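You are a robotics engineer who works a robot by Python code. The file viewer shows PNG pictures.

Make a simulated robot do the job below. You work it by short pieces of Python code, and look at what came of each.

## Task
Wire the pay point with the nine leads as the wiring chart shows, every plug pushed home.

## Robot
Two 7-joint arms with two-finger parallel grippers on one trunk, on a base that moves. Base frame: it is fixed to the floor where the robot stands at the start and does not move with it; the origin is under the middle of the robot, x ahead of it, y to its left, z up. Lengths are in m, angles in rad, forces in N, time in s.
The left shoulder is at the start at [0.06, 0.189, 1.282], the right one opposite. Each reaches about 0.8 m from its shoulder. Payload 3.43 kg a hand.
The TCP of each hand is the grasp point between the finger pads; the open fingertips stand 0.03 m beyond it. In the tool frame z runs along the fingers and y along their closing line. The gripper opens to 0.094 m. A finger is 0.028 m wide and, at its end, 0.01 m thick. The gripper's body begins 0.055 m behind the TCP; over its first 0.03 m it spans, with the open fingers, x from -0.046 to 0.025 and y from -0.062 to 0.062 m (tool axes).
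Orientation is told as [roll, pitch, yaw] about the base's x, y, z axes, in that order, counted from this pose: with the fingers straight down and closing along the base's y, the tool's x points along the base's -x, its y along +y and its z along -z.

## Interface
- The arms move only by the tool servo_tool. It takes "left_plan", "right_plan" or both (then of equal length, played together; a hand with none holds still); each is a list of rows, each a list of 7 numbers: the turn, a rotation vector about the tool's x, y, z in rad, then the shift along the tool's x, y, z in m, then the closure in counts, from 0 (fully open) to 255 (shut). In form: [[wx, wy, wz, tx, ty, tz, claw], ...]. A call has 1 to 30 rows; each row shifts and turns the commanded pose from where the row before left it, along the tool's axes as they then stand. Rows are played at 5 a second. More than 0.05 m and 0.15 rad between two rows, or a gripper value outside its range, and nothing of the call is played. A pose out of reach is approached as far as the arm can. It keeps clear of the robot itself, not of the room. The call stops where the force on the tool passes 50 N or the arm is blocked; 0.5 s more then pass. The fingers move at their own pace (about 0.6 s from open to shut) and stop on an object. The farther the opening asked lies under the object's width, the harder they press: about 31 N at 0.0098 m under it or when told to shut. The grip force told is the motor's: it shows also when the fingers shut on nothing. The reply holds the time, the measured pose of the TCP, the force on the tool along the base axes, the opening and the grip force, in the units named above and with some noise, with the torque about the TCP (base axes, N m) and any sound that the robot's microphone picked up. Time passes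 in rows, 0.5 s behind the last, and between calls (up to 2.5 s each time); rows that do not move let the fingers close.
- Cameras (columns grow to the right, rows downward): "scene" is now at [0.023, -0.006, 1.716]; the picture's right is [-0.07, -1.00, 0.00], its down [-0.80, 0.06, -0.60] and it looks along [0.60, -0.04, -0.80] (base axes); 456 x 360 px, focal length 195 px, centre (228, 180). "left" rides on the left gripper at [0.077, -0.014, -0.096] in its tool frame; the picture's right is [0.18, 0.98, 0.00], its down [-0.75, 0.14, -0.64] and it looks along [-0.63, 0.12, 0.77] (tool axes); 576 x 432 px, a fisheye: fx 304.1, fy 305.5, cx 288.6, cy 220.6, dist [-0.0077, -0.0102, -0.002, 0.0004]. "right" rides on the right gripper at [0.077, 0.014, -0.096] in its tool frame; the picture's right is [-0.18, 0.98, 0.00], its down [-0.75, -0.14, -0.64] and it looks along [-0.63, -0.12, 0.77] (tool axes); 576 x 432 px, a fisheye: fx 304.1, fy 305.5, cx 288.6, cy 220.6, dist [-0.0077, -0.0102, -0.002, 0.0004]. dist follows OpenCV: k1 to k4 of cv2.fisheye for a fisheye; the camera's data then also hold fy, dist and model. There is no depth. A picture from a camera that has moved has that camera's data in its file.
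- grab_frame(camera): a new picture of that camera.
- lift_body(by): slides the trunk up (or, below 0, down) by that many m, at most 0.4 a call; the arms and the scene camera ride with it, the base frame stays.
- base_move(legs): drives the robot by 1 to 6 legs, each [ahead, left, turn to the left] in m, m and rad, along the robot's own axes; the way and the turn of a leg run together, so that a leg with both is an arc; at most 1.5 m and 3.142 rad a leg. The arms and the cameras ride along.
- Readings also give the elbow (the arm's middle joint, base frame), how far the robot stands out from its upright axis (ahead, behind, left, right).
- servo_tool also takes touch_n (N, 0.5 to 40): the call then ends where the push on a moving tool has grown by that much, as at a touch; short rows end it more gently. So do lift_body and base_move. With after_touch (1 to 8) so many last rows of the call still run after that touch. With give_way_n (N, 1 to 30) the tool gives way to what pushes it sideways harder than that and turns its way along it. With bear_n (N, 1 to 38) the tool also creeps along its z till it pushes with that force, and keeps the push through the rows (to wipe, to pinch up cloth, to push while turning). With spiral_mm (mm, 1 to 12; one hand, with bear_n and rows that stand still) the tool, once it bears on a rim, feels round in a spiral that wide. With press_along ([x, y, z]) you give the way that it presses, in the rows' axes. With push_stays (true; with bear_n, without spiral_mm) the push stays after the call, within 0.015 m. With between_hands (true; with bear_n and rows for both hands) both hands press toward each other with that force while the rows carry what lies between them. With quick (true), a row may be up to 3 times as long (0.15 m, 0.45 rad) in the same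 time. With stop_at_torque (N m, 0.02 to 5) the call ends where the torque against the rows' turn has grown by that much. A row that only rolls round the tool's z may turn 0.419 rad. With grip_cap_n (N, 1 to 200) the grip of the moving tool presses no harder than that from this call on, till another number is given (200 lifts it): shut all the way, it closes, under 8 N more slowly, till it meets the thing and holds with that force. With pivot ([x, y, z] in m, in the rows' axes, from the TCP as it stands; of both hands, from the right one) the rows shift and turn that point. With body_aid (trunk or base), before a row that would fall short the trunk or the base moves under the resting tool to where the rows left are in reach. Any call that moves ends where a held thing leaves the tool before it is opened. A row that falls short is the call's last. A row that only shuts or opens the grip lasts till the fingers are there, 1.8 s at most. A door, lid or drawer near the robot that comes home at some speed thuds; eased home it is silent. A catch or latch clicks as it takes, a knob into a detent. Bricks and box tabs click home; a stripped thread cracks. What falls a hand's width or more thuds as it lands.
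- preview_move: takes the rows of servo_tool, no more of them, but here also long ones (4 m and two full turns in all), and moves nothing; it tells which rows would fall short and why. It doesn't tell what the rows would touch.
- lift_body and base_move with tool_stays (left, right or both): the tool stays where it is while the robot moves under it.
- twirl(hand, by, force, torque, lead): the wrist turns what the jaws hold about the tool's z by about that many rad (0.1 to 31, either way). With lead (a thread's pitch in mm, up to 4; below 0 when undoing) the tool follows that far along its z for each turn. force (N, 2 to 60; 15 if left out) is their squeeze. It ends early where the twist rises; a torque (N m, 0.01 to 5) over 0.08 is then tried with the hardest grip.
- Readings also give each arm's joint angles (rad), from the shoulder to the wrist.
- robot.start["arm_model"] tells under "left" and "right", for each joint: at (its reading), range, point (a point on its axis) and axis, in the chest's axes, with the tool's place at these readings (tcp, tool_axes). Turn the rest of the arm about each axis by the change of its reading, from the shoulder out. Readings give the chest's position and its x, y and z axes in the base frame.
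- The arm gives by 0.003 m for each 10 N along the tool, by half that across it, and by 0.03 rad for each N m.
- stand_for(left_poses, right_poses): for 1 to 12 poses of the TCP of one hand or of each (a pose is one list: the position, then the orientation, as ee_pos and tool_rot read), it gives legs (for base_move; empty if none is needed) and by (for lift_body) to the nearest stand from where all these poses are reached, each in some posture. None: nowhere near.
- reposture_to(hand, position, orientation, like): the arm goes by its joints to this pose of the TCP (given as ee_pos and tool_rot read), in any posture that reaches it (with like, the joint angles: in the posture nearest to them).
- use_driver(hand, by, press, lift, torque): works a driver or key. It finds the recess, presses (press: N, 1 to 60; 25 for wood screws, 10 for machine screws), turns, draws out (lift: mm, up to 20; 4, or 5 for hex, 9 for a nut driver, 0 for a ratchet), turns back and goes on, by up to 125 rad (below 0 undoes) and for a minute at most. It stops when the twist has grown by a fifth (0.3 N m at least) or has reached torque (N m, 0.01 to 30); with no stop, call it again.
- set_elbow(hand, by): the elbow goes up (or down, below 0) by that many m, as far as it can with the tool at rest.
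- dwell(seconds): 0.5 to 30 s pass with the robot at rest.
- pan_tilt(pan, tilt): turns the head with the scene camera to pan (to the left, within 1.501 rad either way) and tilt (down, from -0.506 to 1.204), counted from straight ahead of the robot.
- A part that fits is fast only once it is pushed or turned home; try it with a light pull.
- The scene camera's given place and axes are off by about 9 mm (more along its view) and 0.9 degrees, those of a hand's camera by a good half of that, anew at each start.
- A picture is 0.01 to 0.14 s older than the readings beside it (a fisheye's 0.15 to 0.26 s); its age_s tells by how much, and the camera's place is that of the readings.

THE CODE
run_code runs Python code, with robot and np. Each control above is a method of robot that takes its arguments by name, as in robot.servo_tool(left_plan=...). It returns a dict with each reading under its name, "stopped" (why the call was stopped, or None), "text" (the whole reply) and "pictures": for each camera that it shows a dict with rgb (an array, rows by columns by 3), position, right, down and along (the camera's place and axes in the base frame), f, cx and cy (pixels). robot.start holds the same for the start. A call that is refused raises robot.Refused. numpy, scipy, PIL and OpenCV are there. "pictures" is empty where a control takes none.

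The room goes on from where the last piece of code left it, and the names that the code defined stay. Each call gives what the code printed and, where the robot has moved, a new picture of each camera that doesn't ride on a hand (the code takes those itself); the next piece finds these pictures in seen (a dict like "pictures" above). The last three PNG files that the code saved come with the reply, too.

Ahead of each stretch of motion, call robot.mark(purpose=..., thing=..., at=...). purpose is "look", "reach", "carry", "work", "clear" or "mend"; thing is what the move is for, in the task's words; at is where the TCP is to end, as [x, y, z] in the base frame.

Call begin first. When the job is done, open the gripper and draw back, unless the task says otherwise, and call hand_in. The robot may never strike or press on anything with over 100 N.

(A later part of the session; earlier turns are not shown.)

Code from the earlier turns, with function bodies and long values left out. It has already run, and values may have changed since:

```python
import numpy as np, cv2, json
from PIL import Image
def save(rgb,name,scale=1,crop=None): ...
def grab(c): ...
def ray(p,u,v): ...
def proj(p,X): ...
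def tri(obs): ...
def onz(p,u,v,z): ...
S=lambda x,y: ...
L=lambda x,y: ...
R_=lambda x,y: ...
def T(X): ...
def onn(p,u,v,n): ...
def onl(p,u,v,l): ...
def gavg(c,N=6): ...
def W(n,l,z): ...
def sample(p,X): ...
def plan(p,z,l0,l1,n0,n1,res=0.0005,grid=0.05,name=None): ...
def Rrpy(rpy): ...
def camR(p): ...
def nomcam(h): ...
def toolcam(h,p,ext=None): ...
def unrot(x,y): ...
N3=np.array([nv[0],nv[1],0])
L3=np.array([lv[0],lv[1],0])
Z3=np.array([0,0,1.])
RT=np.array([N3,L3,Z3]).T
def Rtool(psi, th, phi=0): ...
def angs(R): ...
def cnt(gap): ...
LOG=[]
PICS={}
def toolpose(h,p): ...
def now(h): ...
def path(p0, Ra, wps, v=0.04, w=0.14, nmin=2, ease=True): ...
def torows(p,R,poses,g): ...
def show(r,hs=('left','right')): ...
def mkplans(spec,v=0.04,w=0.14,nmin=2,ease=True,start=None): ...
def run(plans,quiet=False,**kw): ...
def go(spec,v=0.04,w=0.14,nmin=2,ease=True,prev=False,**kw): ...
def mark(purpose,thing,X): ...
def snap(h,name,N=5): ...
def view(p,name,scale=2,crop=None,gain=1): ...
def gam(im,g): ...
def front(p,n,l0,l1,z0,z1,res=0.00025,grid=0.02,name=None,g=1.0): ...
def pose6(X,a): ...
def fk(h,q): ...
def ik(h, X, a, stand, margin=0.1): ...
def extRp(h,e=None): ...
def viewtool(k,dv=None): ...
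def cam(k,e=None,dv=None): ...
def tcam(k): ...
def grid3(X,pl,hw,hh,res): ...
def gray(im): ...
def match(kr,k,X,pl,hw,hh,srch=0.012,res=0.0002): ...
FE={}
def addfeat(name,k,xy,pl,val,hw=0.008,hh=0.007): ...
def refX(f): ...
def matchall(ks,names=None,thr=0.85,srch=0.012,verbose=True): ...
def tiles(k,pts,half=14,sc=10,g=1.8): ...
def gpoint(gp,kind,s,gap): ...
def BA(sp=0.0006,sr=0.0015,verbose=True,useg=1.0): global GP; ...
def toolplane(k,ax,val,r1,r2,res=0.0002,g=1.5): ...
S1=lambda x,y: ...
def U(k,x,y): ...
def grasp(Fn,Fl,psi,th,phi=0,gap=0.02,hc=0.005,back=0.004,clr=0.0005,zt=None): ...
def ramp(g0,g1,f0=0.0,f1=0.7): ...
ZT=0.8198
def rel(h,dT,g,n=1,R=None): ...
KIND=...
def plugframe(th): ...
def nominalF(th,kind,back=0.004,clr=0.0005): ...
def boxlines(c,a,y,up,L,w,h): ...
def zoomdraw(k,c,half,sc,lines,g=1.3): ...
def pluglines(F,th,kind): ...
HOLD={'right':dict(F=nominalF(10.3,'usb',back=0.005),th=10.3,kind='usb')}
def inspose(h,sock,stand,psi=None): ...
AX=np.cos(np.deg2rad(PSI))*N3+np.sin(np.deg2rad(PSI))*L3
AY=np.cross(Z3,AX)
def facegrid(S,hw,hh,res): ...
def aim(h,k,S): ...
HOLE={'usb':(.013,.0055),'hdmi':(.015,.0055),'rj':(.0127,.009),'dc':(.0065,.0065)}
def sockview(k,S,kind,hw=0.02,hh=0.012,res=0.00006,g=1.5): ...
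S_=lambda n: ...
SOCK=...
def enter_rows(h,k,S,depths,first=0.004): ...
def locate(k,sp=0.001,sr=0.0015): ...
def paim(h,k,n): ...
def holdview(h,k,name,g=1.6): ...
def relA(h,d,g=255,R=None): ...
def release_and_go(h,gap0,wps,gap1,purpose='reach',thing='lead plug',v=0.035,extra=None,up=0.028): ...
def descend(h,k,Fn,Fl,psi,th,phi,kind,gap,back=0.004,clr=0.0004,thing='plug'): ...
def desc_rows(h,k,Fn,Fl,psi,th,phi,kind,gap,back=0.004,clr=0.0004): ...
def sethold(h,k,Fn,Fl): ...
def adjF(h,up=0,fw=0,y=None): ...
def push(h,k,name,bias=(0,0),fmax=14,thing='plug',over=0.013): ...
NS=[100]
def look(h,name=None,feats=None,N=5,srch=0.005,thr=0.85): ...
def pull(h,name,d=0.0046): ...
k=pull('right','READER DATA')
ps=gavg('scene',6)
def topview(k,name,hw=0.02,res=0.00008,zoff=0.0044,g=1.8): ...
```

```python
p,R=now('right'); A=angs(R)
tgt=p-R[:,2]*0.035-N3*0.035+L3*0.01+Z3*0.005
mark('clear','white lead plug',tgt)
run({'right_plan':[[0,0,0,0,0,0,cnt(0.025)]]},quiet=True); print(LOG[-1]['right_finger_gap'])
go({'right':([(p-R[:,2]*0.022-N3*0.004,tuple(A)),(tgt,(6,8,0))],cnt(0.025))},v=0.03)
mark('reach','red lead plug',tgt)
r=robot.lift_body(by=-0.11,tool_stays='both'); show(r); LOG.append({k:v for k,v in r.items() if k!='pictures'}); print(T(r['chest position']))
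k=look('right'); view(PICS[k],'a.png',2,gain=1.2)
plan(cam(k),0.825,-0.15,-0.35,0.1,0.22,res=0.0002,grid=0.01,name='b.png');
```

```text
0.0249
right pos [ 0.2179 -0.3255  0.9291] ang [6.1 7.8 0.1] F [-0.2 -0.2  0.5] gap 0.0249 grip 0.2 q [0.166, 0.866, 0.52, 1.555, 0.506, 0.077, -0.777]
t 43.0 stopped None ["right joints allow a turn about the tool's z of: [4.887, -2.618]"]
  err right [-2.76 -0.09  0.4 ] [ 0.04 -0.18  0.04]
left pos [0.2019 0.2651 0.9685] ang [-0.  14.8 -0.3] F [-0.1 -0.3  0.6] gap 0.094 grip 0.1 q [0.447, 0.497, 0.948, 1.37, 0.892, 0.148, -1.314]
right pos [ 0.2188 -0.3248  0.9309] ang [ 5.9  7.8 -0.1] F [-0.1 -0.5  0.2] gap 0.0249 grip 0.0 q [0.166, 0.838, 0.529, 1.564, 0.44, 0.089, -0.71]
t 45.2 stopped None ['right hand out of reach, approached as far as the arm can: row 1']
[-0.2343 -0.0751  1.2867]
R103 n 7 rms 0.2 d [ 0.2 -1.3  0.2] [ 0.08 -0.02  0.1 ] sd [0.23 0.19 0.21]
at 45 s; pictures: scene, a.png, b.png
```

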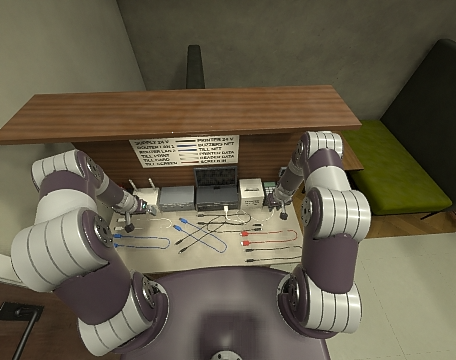

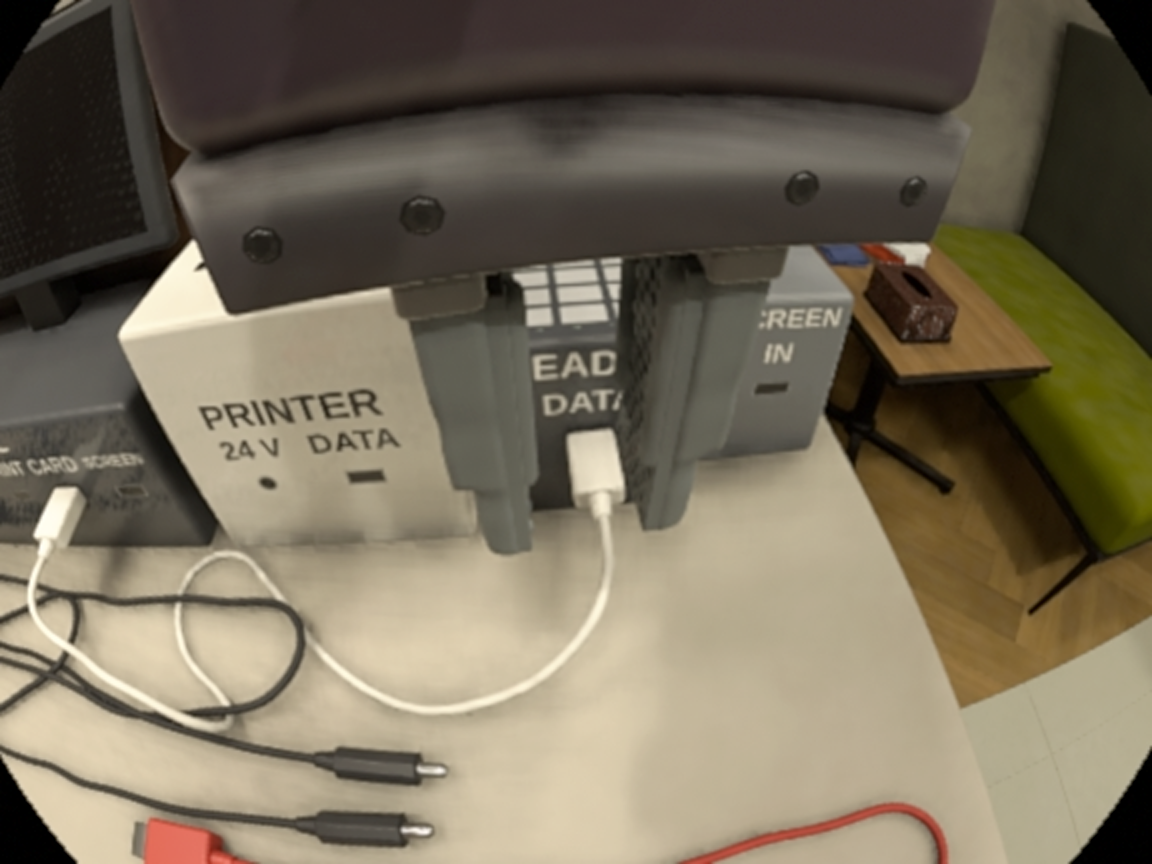

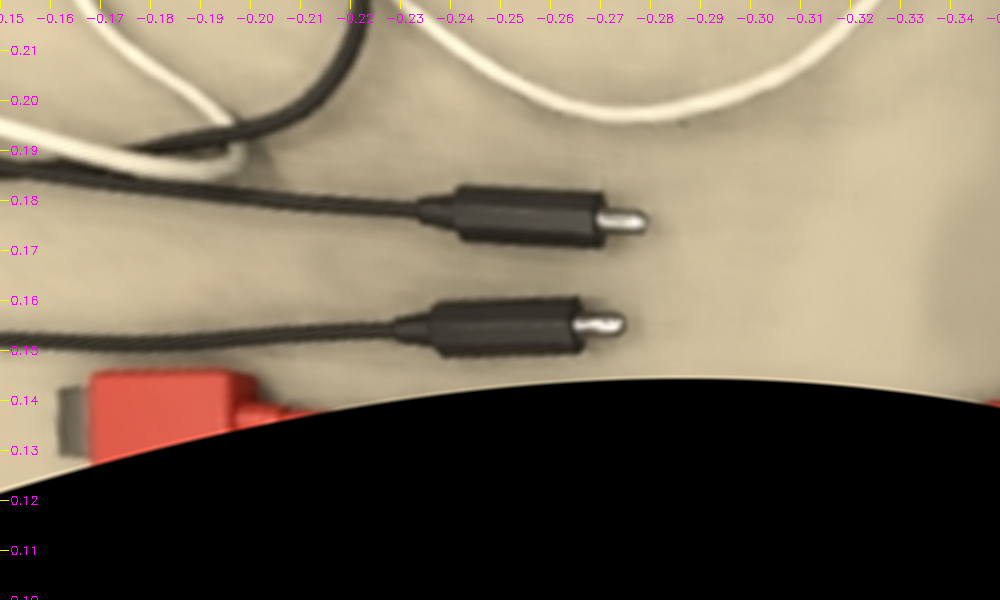

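```python
def pregrasp(Fn,Fl,psi,th,phi,kind,hgt=0.026,dn=0):
    K=KIND[kind]; G=grasp(Fn,Fl,psi,th,phi,gap=K['w']+0.002,hc=K['h']/2); Rg=Rtool(psi,th,phi)
    return G-Rg[:,2]*hgt+N3*dn,(psi,th,phi)
def planplug(k,Fn,Fl,psi,kind,z=None,res=0.00008,g=1.3,hw=0.03):
    K=KIND[kind]; z=ZT+K['h'] if z is None else z
    a=np.cos(np.deg2rad(psi))*N3+np.sin(np.deg2rad(psi))*L3; y=np.cross(Z3,a); Fp=W(Fn,Fl,z)
    aa=np.arange(-hw,hw,res); bb=np.arange(-0.02,0.05,res)
    im=gam(sample(cam(k),Fp-aa[None,:,None]*y-bb[:,None,None]*a),g).copy()
    cx=int(round(hw/res)); cy=int(round(0.02/res)); w=int(round(K['w']/2/res)); Lp=int(round(0.027/res))
    for sx in(-1,1):
        for yy in (cy,cy+Lp): cv2.line(im,(cx+sx*(w+15),yy),(cx+sx*(w+50),yy),(255,0,0),1)
        cv2.line(im,(cx+sx*w,cy-15),(cx+sx*w,cy-50),(255,0,0),1); cv2.line(im,(cx+sx*w,cy+Lp+15),(cx+sx*w,cy+Lp+50),(255,0,0),1)
    for yy in (cy,cy+Lp): cv2.drawMarker(im,(cx,yy),(0,255,0),cv2.MARKER_CROSS,9,1)
    PP.update(Fp=Fp,a=a,y=y,cx=cx,cy=cy,res=res,psi=psi)
    return im
PP={}
def picked(front,rear):
    f=lambda q:PP['Fp']-(q[0]-PP['cx'])*PP['res']*PP['y']-(q[1]-PP['cy'])*PP['res']*PP['a']
    A_,B_=T(f(front)),T(f(rear)); psi=np.rad2deg(np.arctan2(A_[1]-B_[1],A_[0]-B_[0]))
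    print('F',A_,'psi',round(psi,1),'len',round(np.linalg.norm(A_-B_),4)); return float(A_[0]),float(A_[1]),float(psi)
X,A=pregrasp(0.1762,-0.2705,-92.5,9,0,'dc',dn=0.002)
mark('reach','black lead plug',X)
go({'right':([(W(0.19,-0.265,0.915),(-60,9,0)),(X,A)],ramp(cnt(0.025),cnt(0.017)))},v=0.035)
k=look('right'); view(PICS[k],'a.png',2,gain=1.2)
Image.fromarray(planplug(k,0.1762,-0.2705,-92.5,'dc',z=ZT+0.0055)).save('b.png')
```

```text
right pos [ 0.1792 -0.2444  0.879 ] ang [-92.5   8.9  -0. ] F [ 0.1 -0.2 -1.1] gap 0.0175 grip 0.0 q [-0.152, 1.319, -0.11, 1.892, 1.981, -0.168, -0.223]
t 49.0 stopped None ["right joints allow a turn about the tool's z of: [4.014, -2.793]"]
  err right [-0.44  0.87  1.28] [ 0.07 -0.1  -0.05]
R104 n 4 rms 0.05 d [ 0.7  0.1 -0.3] [ 0.01 -0.01 -0.01] sd [0.13 0.3  0.26]
at 49 s; pictures: scene, a.png, b.png
```

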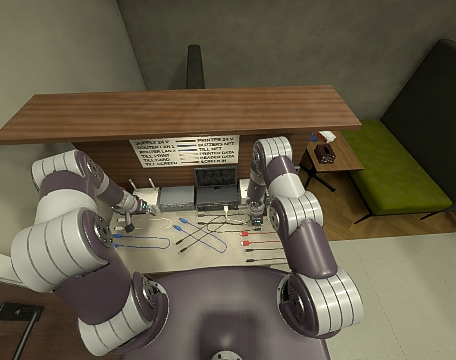

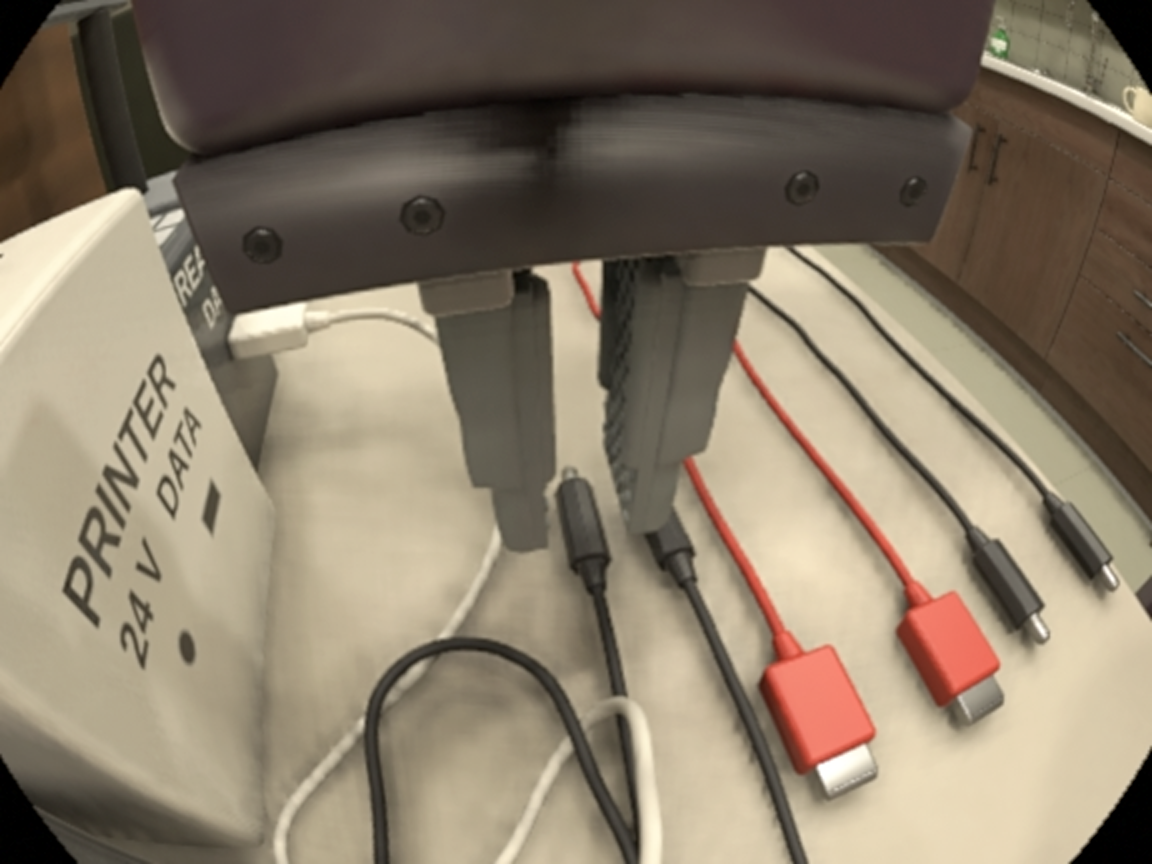

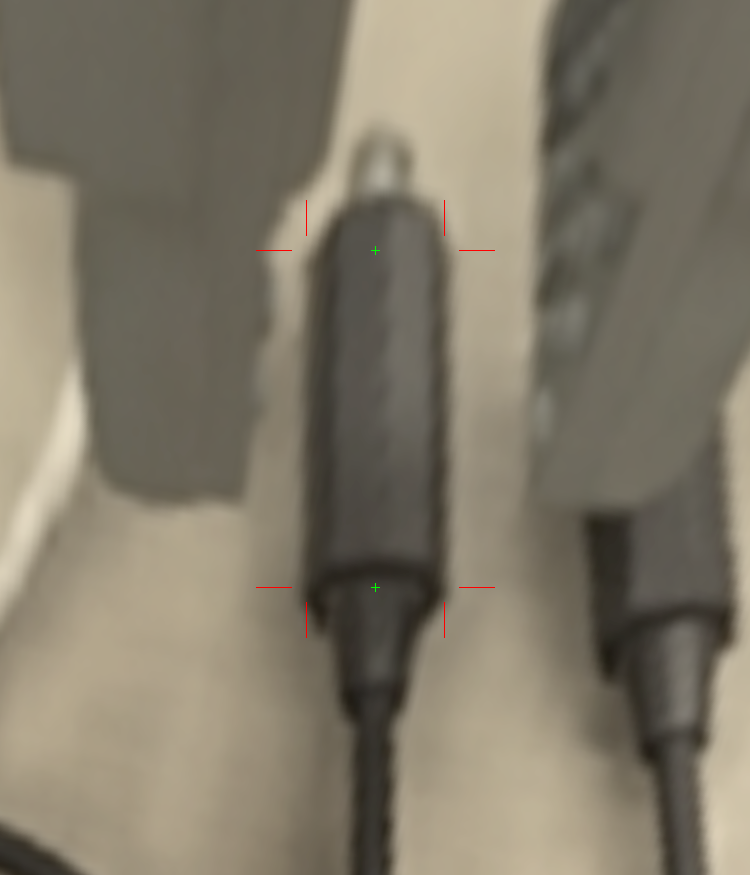

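```python
KIND['dc'].update(h=0.0105,nl=0.010,nw=0.005,nh=0.005)
def down(h,k,Fn,Fl,psi,th,phi,kind,gap,side=0.0,back=0.004,thing='plug',fN=2.5):
    K=KIND[kind]
    G=grasp(Fn,Fl,psi,th,phi,gap=gap,hc=K['h']/2,back=back,clr=0.0); Rg=Rtool(psi,th,phi); G=G+Rg[:,1]*side
    p0,Ra=viewtool(k); z=Rg[:,2]; d=(G-p0)@z
    poses=[(G-z*(d-0.006),Rg),(G-z*max(0.008,d*0.45),Rg),(G-z*0.004,Rg)]+[(G-z*0.004-Z3*0.0015*i,Rg) for i in range(1,7)]
    rows=torows(p0,Ra,poses,[cnt(gap)]*len(poses))
    pv=robot.preview_move(**{h+'_plan':rows})['text']
    if 'every row is in reach' not in pv: print('PREVIEW',pv); return None
    mark('reach',thing,G)
    r=run({h+'_plan':rows},touch_n=fN,quiet=True)
    print('down:',(r['stopped'] or 'no touch')[:30],'reading-target',(RT.T@(np.array(r[h+'_ee_pos'])-G)*1000).round(1),'F',r[h+'_ft_force'],'q',r[h+'_joint angles'])
    PEND[h]=dict(Fn=Fn,Fl=Fl,psi=psi,th=th,phi=phi,kind=kind,G=G,side=side,back=back)
    kk=look(h); p,R=viewtool(kk); PEND[h]['k']=kk
    low=min((p+0.03*R[:,2]+sx*0.014*R[:,0]+sy*(gap/2+0.008)*R[:,1])[2] for sx in(-1,1) for sy in(-1,1))
    print('seen-target',(RT.T@(p-G)*1000).round(1),'tips over counter %.1f mm'%((low-ZT)*1000),'ang',angs(R).round(1))
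    return kk
PEND={}
Fn,Fl,psi=picked((380,250),(374,590))
k=down('right',k,Fn,Fl,psi,9,0,'dc',0.0175,side=0.0025,thing='black lead plug'); view(PICS[k],'a.png',4,(170,150,420,340),gain=1.3)
```

```text
F [ 0.1758 -0.2705  0.8253] psi -93.5 len 0.0272
down: stopped in row 8 (right hand): reading-target [ 0.4 -1.4  1.1] F [0.1, -0.1, 0.2] q [-0.136, 1.391, -0.089, 1.81, 1.927, -0.164, -0.166]
R105 n 2 rms 0.06 d [-0.2  0.7 -0.4] [0.   0.01 0.01] sd [0.19 0.62 0.3 ]
seen-target [ 1.3 -0.6 -0.3] tips over counter -0.3 mm ang [-93.5   8.8   0. ]
at 51 s; pictures: scene, a.png
```

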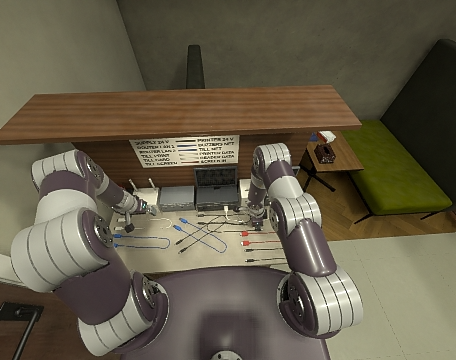

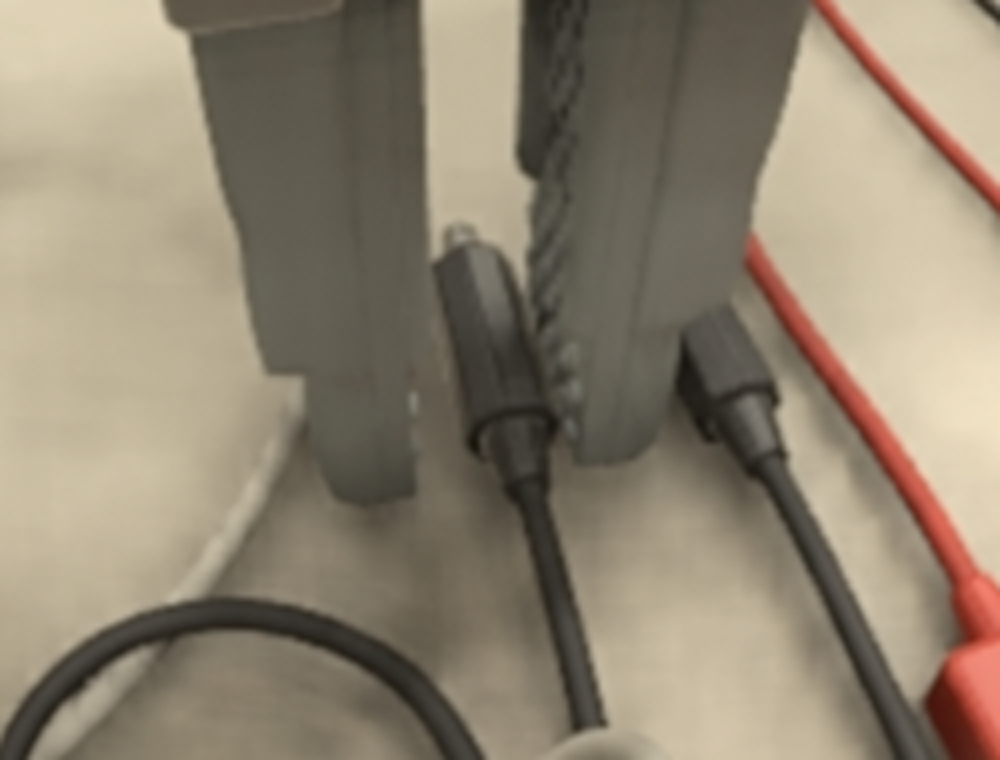

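```python
def close(h,side=0.0,lift=0.0004):
    P=PEND[h]; p,R=viewtool(P['k']); K=KIND[P['kind']]
    d=R.T@(R[:,1]*side+Z3*lift)
    r=run({h+'_plan':[[0,0,0,float(d[0]),float(d[1]),float(d[2]),255.],[0,0,0,0,0,0,255.]]},quiet=True)
    print('gap',r[h+'_finger_gap'],'grip',r[h+'_grasp_force'],'F',r[h+'_ft_force'],r['stopped'])
    th=float(angs(R)[1]); extra=(0.5*P.get('gap',0.02)+0.006)*abs(np.sin(np.deg2rad(P['phi'])))
    F=nominalF(th,P['kind'],back=P['back'],clr=lift+extra)
    HOLD[h]=dict(F=F,th=th,kind=P['kind'])
    NS[0]+=1; k=h[0].upper()+str(NS[0]); snap(h,k,5); return k
k=close('right',side=-0.0015)
im=holdview('right',k,'b.png',g=1.4)
```

```text
gap 0.0105 grip 30.8 F [-0.7, -0.6, 0.5] None
at 52 s; pictures: scene, b.png
```

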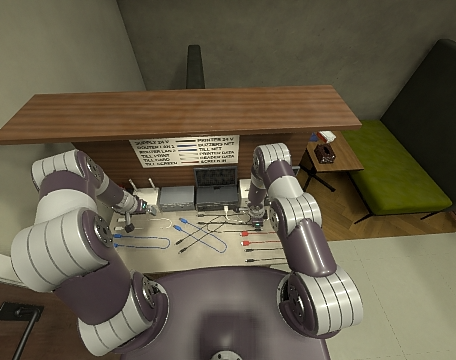

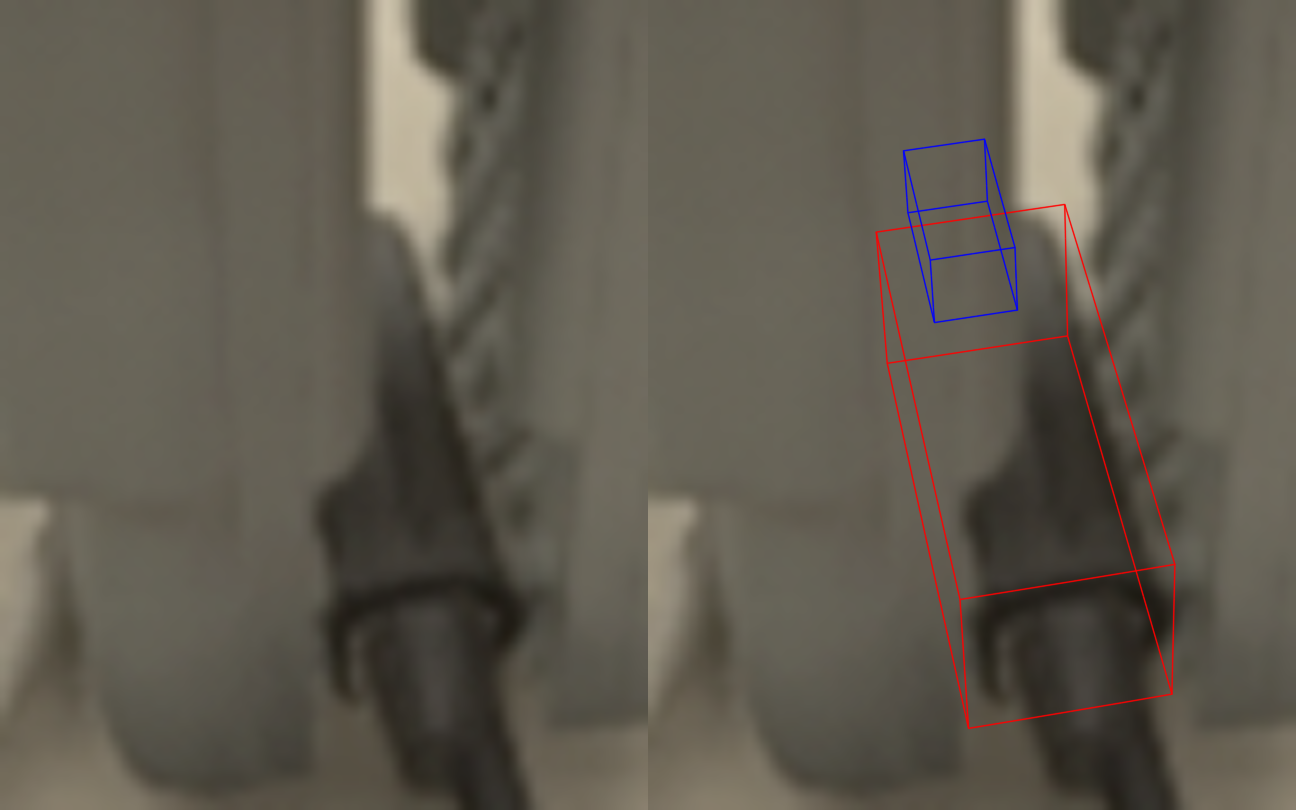

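```python
KIND['dc'].update(w=0.0105)
def carry(h,name,via,thing,stand=0.012,v=0.035,lift=0.025,extra=None,prev=False):
    X,A=inspose(h,SOCK[name],stand); p,R=now(h); a=angs(R)
    wps=[(p+Z3*lift+(via[0][0]-p)*np.array([.15,.15,0]),(a[0]+0.06*(via[0][1][0]-a[0]),a[1],a[2]))]+via+[(X,A)]
    spec={h:(wps,255)}
    if extra: spec.update(extra)
    pl=mkplans({h:(wps+[(X+AX*0.03,A)],255)},v)
    if len(pl[h+'_plan'])<=30:
        pv=robot.preview_move(**pl)['text']
        if 'every row is in reach' not in pv: print('PREVIEW(with push)',pv); return None
    if prev: print('ok'); return None
    mark('carry',thing+' to '+name,X)
    if go(spec,v=v) is None: return None
    k=look(h,name); view(PICS[k],'a.png',2,gain=1.3); holdview(h,k,'b.png',g=1.5)
    return k
k=carry('right','PRINTER 24',[(W(0.19,-0.228,0.892),(-40,9,0)),(W(0.208,-0.214,0.892),(-6,9,0))],'black lead plug')
if k: Image.fromarray(sockview(k,S_('PRINTER DATA'),'usb')).save('c.png')
```

```text
right pos [ 0.2273 -0.2124  0.8895] ang [ 1.   9.1 -0.2] F [ 0.1 -0.1 -0.5] gap 0.0105 grip 31.2 q [-0.143, 1.143, 0.192, 1.688, 0.532, -0.045, -0.414]
t 55.2 stopped None ["right joints allow a turn about the tool's z of: [5.76, -2.793]"]
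  err right [0.33 0.39 0.94] [ 0.12  0.17 -0.2 ]
R107 n 6 rms 0.22 d [-2.1 -1.4  1. ] [ 0.12 -0.03 -0.38] sd [0.19 0.28 0.15]
standoff 13.7 left -1.13 up 2.03 mm; yaw -0.26 pitch 0.16 roll -0.07
at 55 s; pictures: scene, a.png, b.png, c.png
```

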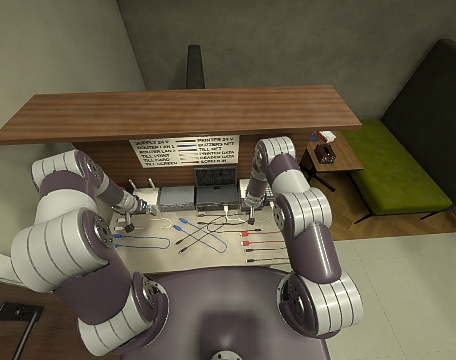

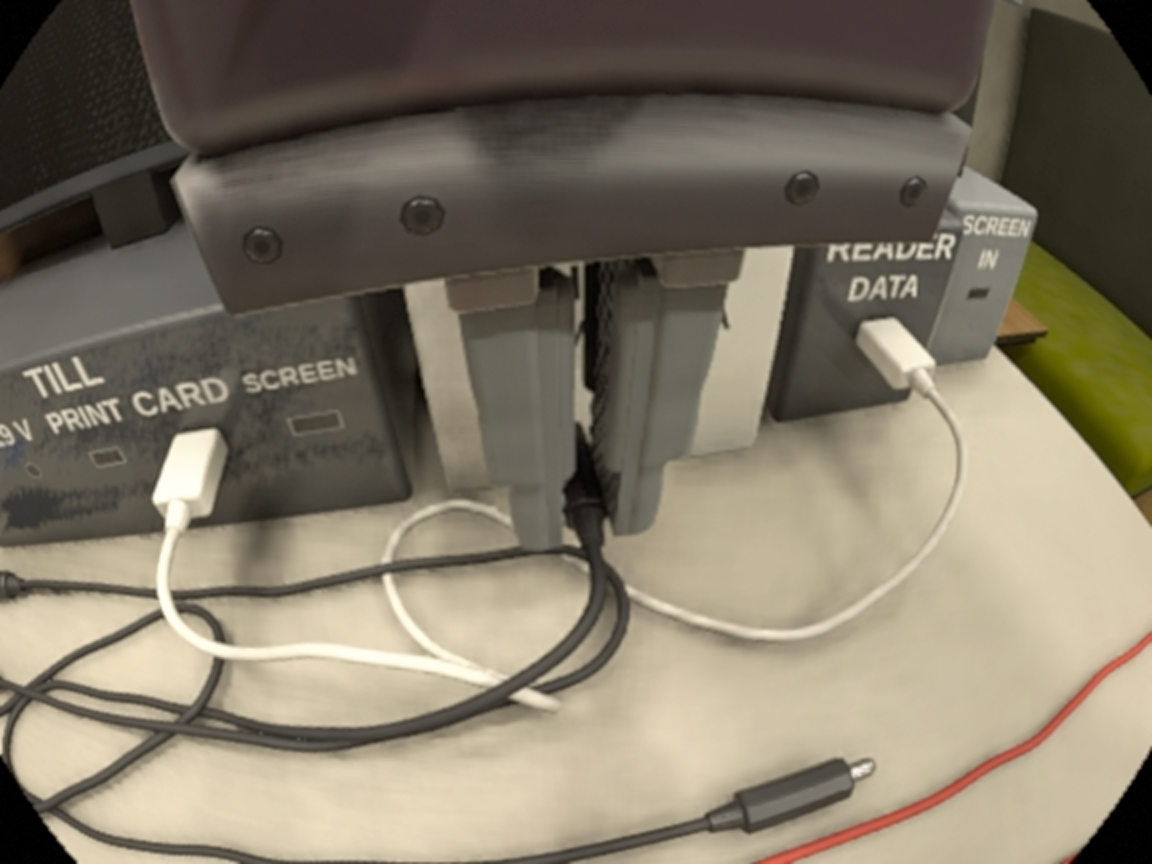

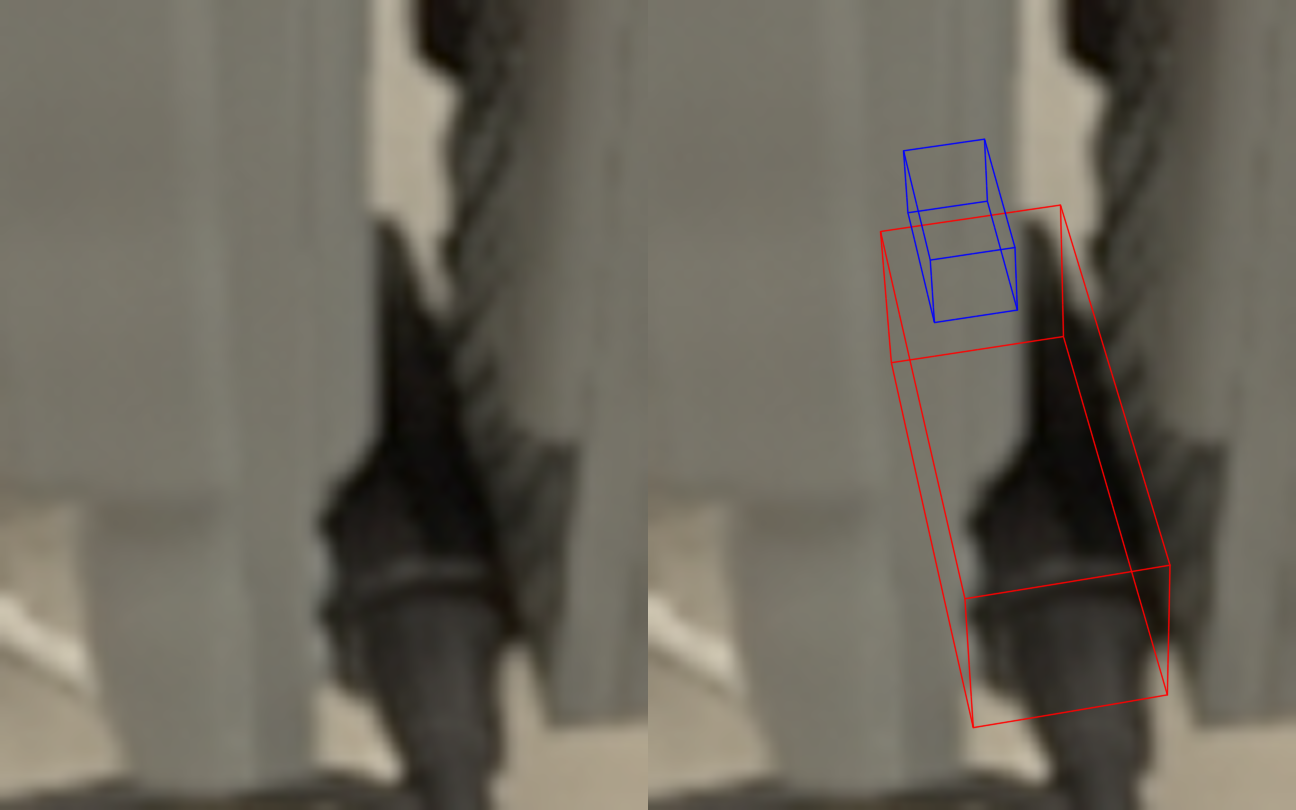

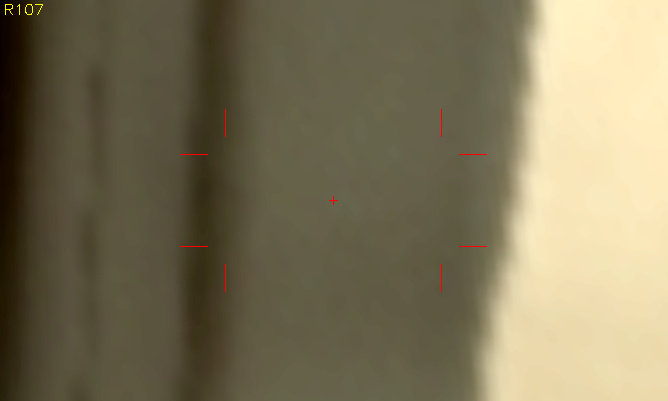

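```python
def symcentre(k,X,kind,res=0.0001):
    w,hg=HOLE[kind]; hw=w/2+0.002; hh=hg/2+0.002
    for it in range(3):
        A=gray(sample(cam(k),facegrid(X,hw,hh,res)))[::-1,::-1].copy(); B=gray(sample(cam(k),facegrid(X,hw+0.005,hh+0.005,res)))
        c=cv2.matchTemplate(B,A,cv2.TM_CCOEFF_NORMED); j,i=np.unravel_index(c.argmax(),c.shape)
        X=X-AY*(i-(c.shape[1]-1)/2)*res/2-Z3*(j-(c.shape[0]-1)/2)*res/2
    return X,float(c.max())
SK={'TILL CARD':'usb','TILL PRINT':'usb','TILL 19':'dc','TILL NET':'rj','TILL SCREEN':'hdmi','READER DATA':'usb','PRINTER DATA':'usb','PRINTER 24':'dc','SCREEN IN':'hdmi',
 'SUPPLY 24':'dc','SUPPLY 19':'dc','SUPPLY 12':'dc','SUPPLY 5':'dc','ROUTER LAN2':'rj','ROUTER LAN1':'rj','ROUTER 12':'dc','BUZZERS NET':'rj','BUZZERS 5':'dc'}
SOCK.update({'SCREEN IN':(0.3027,-0.412,0.8605),'SUPPLY 24':(0.276,0.0738,0.862),'SUPPLY 19':(0.2754,0.1138,0.862),'SUPPLY 12':(0.2748,0.1538,0.862),'SUPPLY 5':(0.2742,0.1938,0.862),
 'ROUTER LAN2':(0.2745,0.2512,0.862),'ROUTER LAN1':(0.2739,0.2913,0.862),'ROUTER 12':(0.2733,0.3315,0.862),'BUZZERS NET':(0.2819,0.3917,0.862),'BUZZERS 5':(0.2813,0.4317,0.862)})
def sockobs(name,ks,verbose=True):
    f=FE.setdefault(name,dict(X=S_(name),pl='s',fixed=False,obs={},ref=ks[0])); out=[]
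    for k in ks:
        X,c=symcentre(k,S_(name),SK[name]); d=(X-S_(name))*1000
        out.append('%s(%.1f,%.1f;%.2f)'%(k,d@AY,d[2],c))
        if c>0.8 and np.linalg.norm(d)<3: f['obs'][k]=proj(cam(k),X)
        else: f['obs'].pop(k,None)
    if verbose: print(name,out)
for n,ks in {'TILL CARD':['R2','R3'],'TILL PRINT':['R3','R7','R8','R10','R107'],'TILL 19':['R3','R7','R8','R10','R107'],'TILL NET':['R2','R3','R7','R8','R10'],'TILL SCREEN':['R2','R13','R103','R107'],
 'READER DATA':['R4','R5','R7','R10'],'PRINTER DATA':['R2','R3','R7','R10','R13','R101','R103','R104'],'PRINTER 24':['R2','R3','R7','R10','R13','R101','R103','R104'],'SCREEN IN':['R3','R4','R13','R101','R103','R107'],
 'SUPPLY 24':['L2','L3','R2','R7','R10'],'SUPPLY 19':['L2','L3','R2','R7'],'SUPPLY 12':['L3','R2'],'SUPPLY 5':['L3','R2'],'ROUTER LAN2':['L1','L2','L3'],'ROUTER LAN1':['L1','L2','L3'],'ROUTER 12':['L1','L2','L3'],'BUZZERS NET':['L2'],'BUZZERS 5':['L2','L3']}.items(): sockobs(n,ks)
addfeat('lSCREEN','R107',(300,376),'f',.2697,.018,.006)
addfeat('lCARD','R107',(182,397),'f',.269,.018,.006)
addfeat('lPRINT','R107',(85,414),'f',.2685,.018,.006)
addfeat('lTILL','R107',(64,376),'f',.2685,.016,.007)
addfeat('lDATA','R107',(883,288),'f',.283,.018,.007)
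addfeat('lIN','R103',(779,353),'f',.3027,.009,.007)
addfeat('lREEN','R103',(810,318),'f',.3027,.014,.006)
addfeat('l24','R13',(129,424),'f',.271,.014,.006)
addfeat('lpD','R13',(245,404),'f',.2716,.018,.006)
addfeat('lNET','R7',(162,411),'f',.2667,.015,.007)
addfeat('l19','R7',(276,391),'f',.2674,.015,.007)
new=['lSCREEN','lCARD','lPRINT','lTILL','lDATA','lIN','lREEN','l24','lpD','lNET','l19']
matchall([k for k in PICS if k[0]=='R' and k not in('R0','R1','R106')]+['L3'],new,thr=0.88,srch=0.005)
import time; t0=time.time(); BA(sp=0.0012,sr=0.002); print(time.time()-t0)
```

```text
TILL CARD ['R2(-0.3,0.0;0.88)', 'R3(0.1,0.1;0.43)']
TILL PRINT ['R3(-0.1,-0.0;0.86)', 'R7(0.0,0.1;0.77)', 'R8(0.1,0.0;0.67)', 'R10(0.1,0.0;0.80)', 'R107(0.4,0.0;0.94)']
TILL 19 ['R3(-0.2,0.3;0.26)', 'R7(-0.2,0.1;0.83)', 'R8(-0.2,0.1;0.94)', 'R10(-0.2,0.2;0.93)', 'R107(0.6,0.1;0.89)']
TILL NET ['R2(-0.2,0.4;0.92)', 'R3(-0.1,0.4;0.85)', 'R7(-0.4,0.4;0.95)', 'R8(-0.3,0.3;0.94)', 'R10(-0.2,0.4;0.91)']
TILL SCREEN ['R2(-0.1,-0.2;0.97)', 'R13(-0.8,-0.7;0.39)', 'R103(-0.3,-0.0;0.85)', 'R107(0.1,-0.2;0.94)']
READER DATA ['R4(-0.2,-0.0;0.91)', 'R5(-0.1,-0.0;0.96)', 'R7(-0.8,0.3;0.90)', 'R10(-0.5,0.4;0.95)']
PRINTER DATA ['R2(0.2,0.1;0.99)', 'R3(0.1,-0.0;0.99)', 'R7(-0.0,0.0;0.99)', 'R10(0.0,0.0;0.99)', 'R13(0.3,-0.1;0.97)', 'R101(0.5,-0.1;0.99)', 'R103(0.5,-0.1;1.00)', 'R104(-0.1,-0.1;0.99)']
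PRINTER 24 ['R2(0.1,0.0;0.99)', 'R3(0.1,-0.1;0.99)', 'R7(-0.1,-0.0;0.99)', 'R10(-0.1,-0.0;0.99)', 'R13(0.5,-0.3;0.99)', 'R101(0.4,-0.2;0.99)', 'R103(0.6,-0.2;0.99)', 'R104(-0.1,-0.3;0.99)']
SCREEN IN ['R3(-0.3,1.3;0.98)', 'R4(0.0,0.8;0.94)', 'R13(0.2,0.8;0.99)', 'R101(0.2,0.8;0.98)', 'R103(0.1,0.9;0.98)', 'R107(1.4,0.9;0.99)']
SUPPLY 24 ['L2(0.1,0.3;0.96)', 'L3(-0.1,0.7;0.97)', 'R2(0.7,0.6;0.98)', 'R7(0.5,0.7;0.94)', 'R10(0.7,0.7;0.95)']
SUPPLY 19 ['L2(0.4,0.4;0.98)', 'L3(0.2,1.0;0.98)', 'R2(0.6,0.8;0.98)', 'R7(-0.2,0.8;0.46)']
SUPPLY 12 ['L3(0.3,1.1;0.98)', 'R2(0.6,1.0;0.98)']
SUPPLY 5 ['L3(0.0,1.3;0.95)', 'R2(0.2,1.0;0.97)']
ROUTER LAN2 ['L1(-0.2,-0.1;0.99)', 'L2(-0.3,0.0;0.99)', 'L3(-0.4,0.2;0.99)']
ROUTER LAN1 ['L1(-0.2,0.2;1.00)', 'L2(-0.2,0.1;0.99)', 'L3(-0.1,0.3;0.99)']
ROUTER 12 ['L1(-0.2,0.4;0.99)', 'L2(-0.1,0.3;0.99)', 'L3(-0.2,0.6;0.99)']
BUZZERS NET ['L2(-1.0,1.1;0.85)']
BUZZERS 5 ['L2(-0.5,1.0;0.86)', 'L3(-1.1,1.3;0.83)']
lSCREEN ['R2:0.93', 'R103:0.90']
lCARD ['R3:0.94']
lPRINT ['R3:0.95']
lTILL ['R3:0.98', 'R8:0.90']
lDATA ['R4:0.98', 'R5:0.95', 'R6:0.97', 'R7:0.95', 'R8:0.95', 'R9:0.94', 'R10:0.93']
lIN ['R3:0.98', 'R4:0.99', 'R7:0.93', 'R101:0.99', 'R102:0.99', 'R107:0.97']
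lREEN ['R3:0.95', 'R7:0.90', 'R101:0.98', 'R102:0.98', 'R107:0.95']
l24 ['R2:0.97', 'R3:0.97', 'R7:0.96', 'R8:0.95', 'R9:0.96', 'R10:0.95', 'R101:0.98', 'R102:0.98', 'R103:0.98', 'R104:0.97', 'R105:0.96']
lpD ['R2:0.91', 'R3:0.93', 'R7:0.91', 'R8:0.91', 'R9:0.90', 'R10:0.90', 'R101:0.99', 'R102:0.98', 'R103:0.94', 'R104:0.90', 'R105:0.91']
lNET ['R2:0.97', 'R3:0.96', 'R8:0.99', 'R9:0.99', 'R10:0.99']
l19 ['R3:0.95', 'R8:0.99', 'R9:0.98', 'R10:0.98']
cost 60.77204823144757 rms 0.08045731714422025 bad []
left [-0.05  0.01 -0.32] [-5.1  2.4  9.5] sd [0.07 0.11 0.1 ] [0.4 0.2 1. ]
right [0.01 0.24 0.22] [ 3.6  2.4 -0.6] sd [0.06 0.08 0.08] [0.4 0.2 1. ]
GP [ 0.0247  0.0217 -0.0647  0.0248  0.0394 -0.0648  0.0012  0.0136  0.0298 -0.    ] gres [-0.2  0.2  0.1  0.   0.1 -0.  -0.1 -0.2 -0.1  0.1  0.1 -0.   0.1  0.  -0.2 -0.1  0.   0.2 -0.  -0.6 -0.  -0.   0.3  0.5 -0.  -0.   0.3 -0.1  0.   0.9 -0.
  0.3 -0.1 -0.4  0.1 -0.7 -0.1 -0.1]
L0 [-0.03 -0.04  0.01] [-0.1  0.2  0.6]
L1 [0.02 0.04 0.06] [-0.3  0.8 -0.6]
L2 [-0.03 -0.01 -0.05] [-0.6 -0.5  0.8]
L3 [ 0.05 -0.   -0.02] [-0.1 -1.1 -0.5]
R0 [ 0.03 -0.03  0.02] [-0.4 -0.6  0.6]
R1 [-0.09 -0.02  0.05] [ 1.9  1.9 -1. ]
R10 [-0.    0.02 -0.04] [-0.2  0.3  0.3]
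R101 [-0.05  0.    0.03] [ 0.4 -1.4 -0.2]
R102 [-0.03  0.    0.02] [-0.2 -0.6  1.3]
R103 [-0.01  0.    0.02] [0.5 0.1 0.1]
R104 [ 0.03 -0.01 -0.02] [ 0.1  0.  -0.2]
R105 [-0.02  0.01  0.01] [-1.   0.8 -0.1]
R107 [ 0.11 -0.05 -0.36] [-2.  -1.1  1. ]
R11 [ 0.   -0.01 -0.02] [ 0.7 -0.  -0.5]
R12 [ 0.02 -0.06  0.01] [-0.1 -2.3 -0.9]
R13 [-0.03 -0.01 -0.03] [-0.7 -0.6 -0.3]
R2 [-0.05  0.02 -0.03] [0.1 1.3 0.5]
R3 [ 0.16  0.06 -0.01] [ 2.4 -0.6 -1.5]
R4 [-0.05  0.12  0.28] [-1.2  1.8  1.1]
R5 [ 0.02 -0.06 -0.08] [ 0.4  0.3 -0.7]
R6 [-0.01 -0.08 -0.08] [ 0.4 -0.7 -1.2]
R7 [ 0.01 -0.01  0.05] [-0.5  0.8  0.4]
R8 [-0.06  0.02  0.09] [0.5 0.5 0.4]
R9 [-0.02  0.    0.06] [-0.2  1.   0.7]
ROU [0.2729 0.3088 0.897 ] [1.5 0.7 1.5] 2
TER [0.2736 0.2706 0.8979] [1.2 0.8 1.4] 4
r12 [0.2725 0.3312 0.8738] [1.4 0.7 1.5] 3
rl1 [0.273  0.2913 0.8735] [1.2 0.7 1.4] 4
rl2 [0.2736 0.2514 0.8736] [1.5 0.9 1.6] 2
bnet [0.281  0.3914 0.8742] [1.6 0.8 1.6] 3
s19 [0.281  0.1079 0.8687] [1.5 1.7 1.9] 3
s24 [0.2753 0.0739 0.874 ] [0.8 0.6 1.2] 4
tnet [0.2666 0.0183 0.8757] [1.4 0.7 1.3] 5
tcard [ 0.2688 -0.1028  0.8787] [0.7 0.5 1.1] 6
tprint [ 0.2674 -0.0623  0.8806] [1.5 0.7 1.4] 3
t19 [ 0.2669 -0.0216  0.8806] [1.2 0.5 1.2] 3
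tTILL [ 0.2676 -0.0623  0.8963] [1.4 0.7 1.3] 3
tscr [ 0.269  -0.142   0.8736] [0.7 0.5 1.1] 5
PRI [ 0.2703 -0.2148  0.8962] [0.4 0.4 1. ] 11
NTER [ 0.2707 -0.2494  0.8951] [0.4 0.4 1. ] 12
p24 [ 0.2702 -0.2116  0.8729] [0.4 0.4 1. ] 11
pdata [ 0.2707 -0.2515  0.8721] [0.4 0.4 1. ] 12
sin [ 0.3027 -0.4113  0.8718] [0.5 0.6 1.1] 7
w1loop [0.2076 0.1723 0.8233] [1.  1.  1.8] 2
k2w2 [ 0.2093 -0.2179  0.8254] [0.6 0.5 1.3] 3
w2loop [ 0.2487 -0.1738  0.8248] [1.1 0.6 1.6] 2
b1loop [0.1117 0.1755 0.8226] [0.8 0.8 1.4] 3
kx [ 0.1509 -0.0608  0.8228] [0.8 0.5 1.3] 4
redloop [ 0.1196 -0.423   0.8204] [0.4 0.5 1.1] 9
w2a [ 0.2675 -0.4179  0.8289] [0.4 0.6 1.1] 6
k4loop [ 0.0404 -0.4394  0.8204] [0.6 0.5 1.1] 6
reader [ 0.2822 -0.334   0.8801] [0.4 0.5 1. ] 8
tnet2 [0.2661 0.0178 0.8734] [0.9 0.6 1.2] 8
t19b [ 0.2668 -0.0213  0.8733] [1.1 0.5 1.3] 6
tprs [ 0.2674 -0.0587  0.8732] [0.7 0.5 1.1] 6
key1 [ 0.3009 -0.3464  0.9047] [0.8 0.9 1.3] 3
key2 [ 0.3055 -0.358   0.9049] [0.8 1.  1.3] 3
key3 [ 0.3184 -0.3437  0.9048] [1.1 1.  1.3] 2
key4 [ 0.3325 -0.3561  0.9052] [1.2 1.2 1.3] 2
TILL PRINT [ 0.2667 -0.0626  0.8634] [1.7 0.8 1.6] 2
TILL 19 [ 0.2661 -0.0225  0.8636] [1.  0.5 1.2] 4
TILL NET [0.2657 0.0173 0.8637] [1.5 0.7 1.4] 5
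TILL SCREEN [ 0.2689 -0.1421  0.8624] [0.7 0.5 1.1] 3
READER DATA [ 0.2819 -0.3345  0.8616] [0.4 0.5 1.1] 4
PRINTER DATA [ 0.2705 -0.2519  0.862 ] [0.4 0.4 1. ] 8
PRINTER 24 [ 0.2698 -0.2117  0.8621] [0.4 0.4 1. ] 8
SCREEN IN [ 0.3025 -0.4108  0.8618] [0.5 0.8 1.1] 6
SUPPLY 24 [0.275  0.0742 0.8635] [0.8 0.6 1.2] 5
SUPPLY 19 [0.2747 0.1141 0.8635] [0.9 0.7 1.2] 3
SUPPLY 12 [0.2741 0.1541 0.8637] [0.9 0.7 1.2] 2
SUPPLY 5 [0.2736 0.1938 0.8638] [1.  0.7 1.3] 2
ROUTER LAN2 [0.2737 0.2508 0.8629] [1.4 0.9 1.6] 3
ROUTER LAN1 [0.273  0.2911 0.8632] [1.4 0.8 1.6] 3
ROUTER 12 [0.2725 0.3312 0.8633] [1.4 0.7 1.5] 3
BUZZERS 5 [0.2815 0.4315 0.8631] [2.1 1.  1.8] 2
lSCREEN [ 0.2692 -0.1425  0.8797] [0.7 0.5 1.1] 3
lCARD [ 0.2682 -0.1029  0.8802] [1.6 0.6 1.4] 2
lPRINT [ 0.2673 -0.0633  0.8818] [1.6 0.7 1.4] 2
lTILL [ 0.2674 -0.063   0.897 ] [0.8 0.5 1.1] 3
lDATA [ 0.2822 -0.3329  0.8791] [0.4 0.5 1. ] 8
lIN [ 0.3028 -0.4107  0.8796] [0.5 0.8 1.1] 7
lREEN [ 0.3033 -0.4211  0.8954] [0.6 0.9 1.1] 6
l24 [ 0.2702 -0.2114  0.8802] [0.4 0.4 1. ] 12
lpD [ 0.2707 -0.2519  0.8796] [0.4 0.4 1. ] 12
lNET [0.2661 0.0175 0.8815] [1.5 0.7 1.3] 6
l19 [ 0.2668 -0.0219  0.8808] [1.2 0.5 1.3] 5
24.861870050430298
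at 55 s; pictures: none, as the robot has not moved
```

```python
def updsock():
    for n in SK:
        f=FE.get(n)
        if f and len(f['obs'])>=2: SOCK[n]=tuple(T(f['X']))
updsock()
SOCK['TILL CARD']=(0.2682,-0.1024,0.8628); SOCK['TILL PRINT']=(0.2674,-0.0624,0.8629)
for n in ['tnet2','t19b','tprs','p24','pdata','tscr','sin','s24','s19','r12','rl1','rl2','bnet','reader']: FE[n]['fixed']=True
ZTf=lambda l:0.8207+0.003*l
k='R107'; paim('right',k,'PRINTER 24')
push('right',k,'PRINTER 24',thing='black lead plug')
k=look('right','PRINTER 24'); holdview('right',k,'b.png');
```

```text
standoff 12.5 left -1.77 up 0.91 mm; yaw -0.24 pitch 0.17 roll -0.08
right pos [ 0.2476 -0.211   0.8866] ang [1.1 8.9 0.1] F [-4.1 -2.5  1. ] gap 0.0105 grip 31.3 q [-0.134, 1.56, -0.208, 1.637, 1.253, -0.019, -1.143]
t 58.6 stopped stopped in row 14 (right hand): the force on the tool changed by as much as was asked; the commanded pose now lies on the row's line, as far along as the tool got ["right joints allow a turn about the tool's z of: [5.76, -1.571]", 'heard: snap', "stopped in row 14 (right hand): the force on the tool changed by as much as was asked; the commanded pose now lies on the row's line, as far along as the tool got"]
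R108 n 12 rms 0.11 d [0.  0.7 1. ] [ 0.11 -0.02  0.2 ] sd [0.11 0.12 0.09]
standoff -11.5 left -0.03 up -1.08 mm; yaw 0.34 pitch 0.22 roll 0.09
at 59 s; pictures: scene, b.png
```

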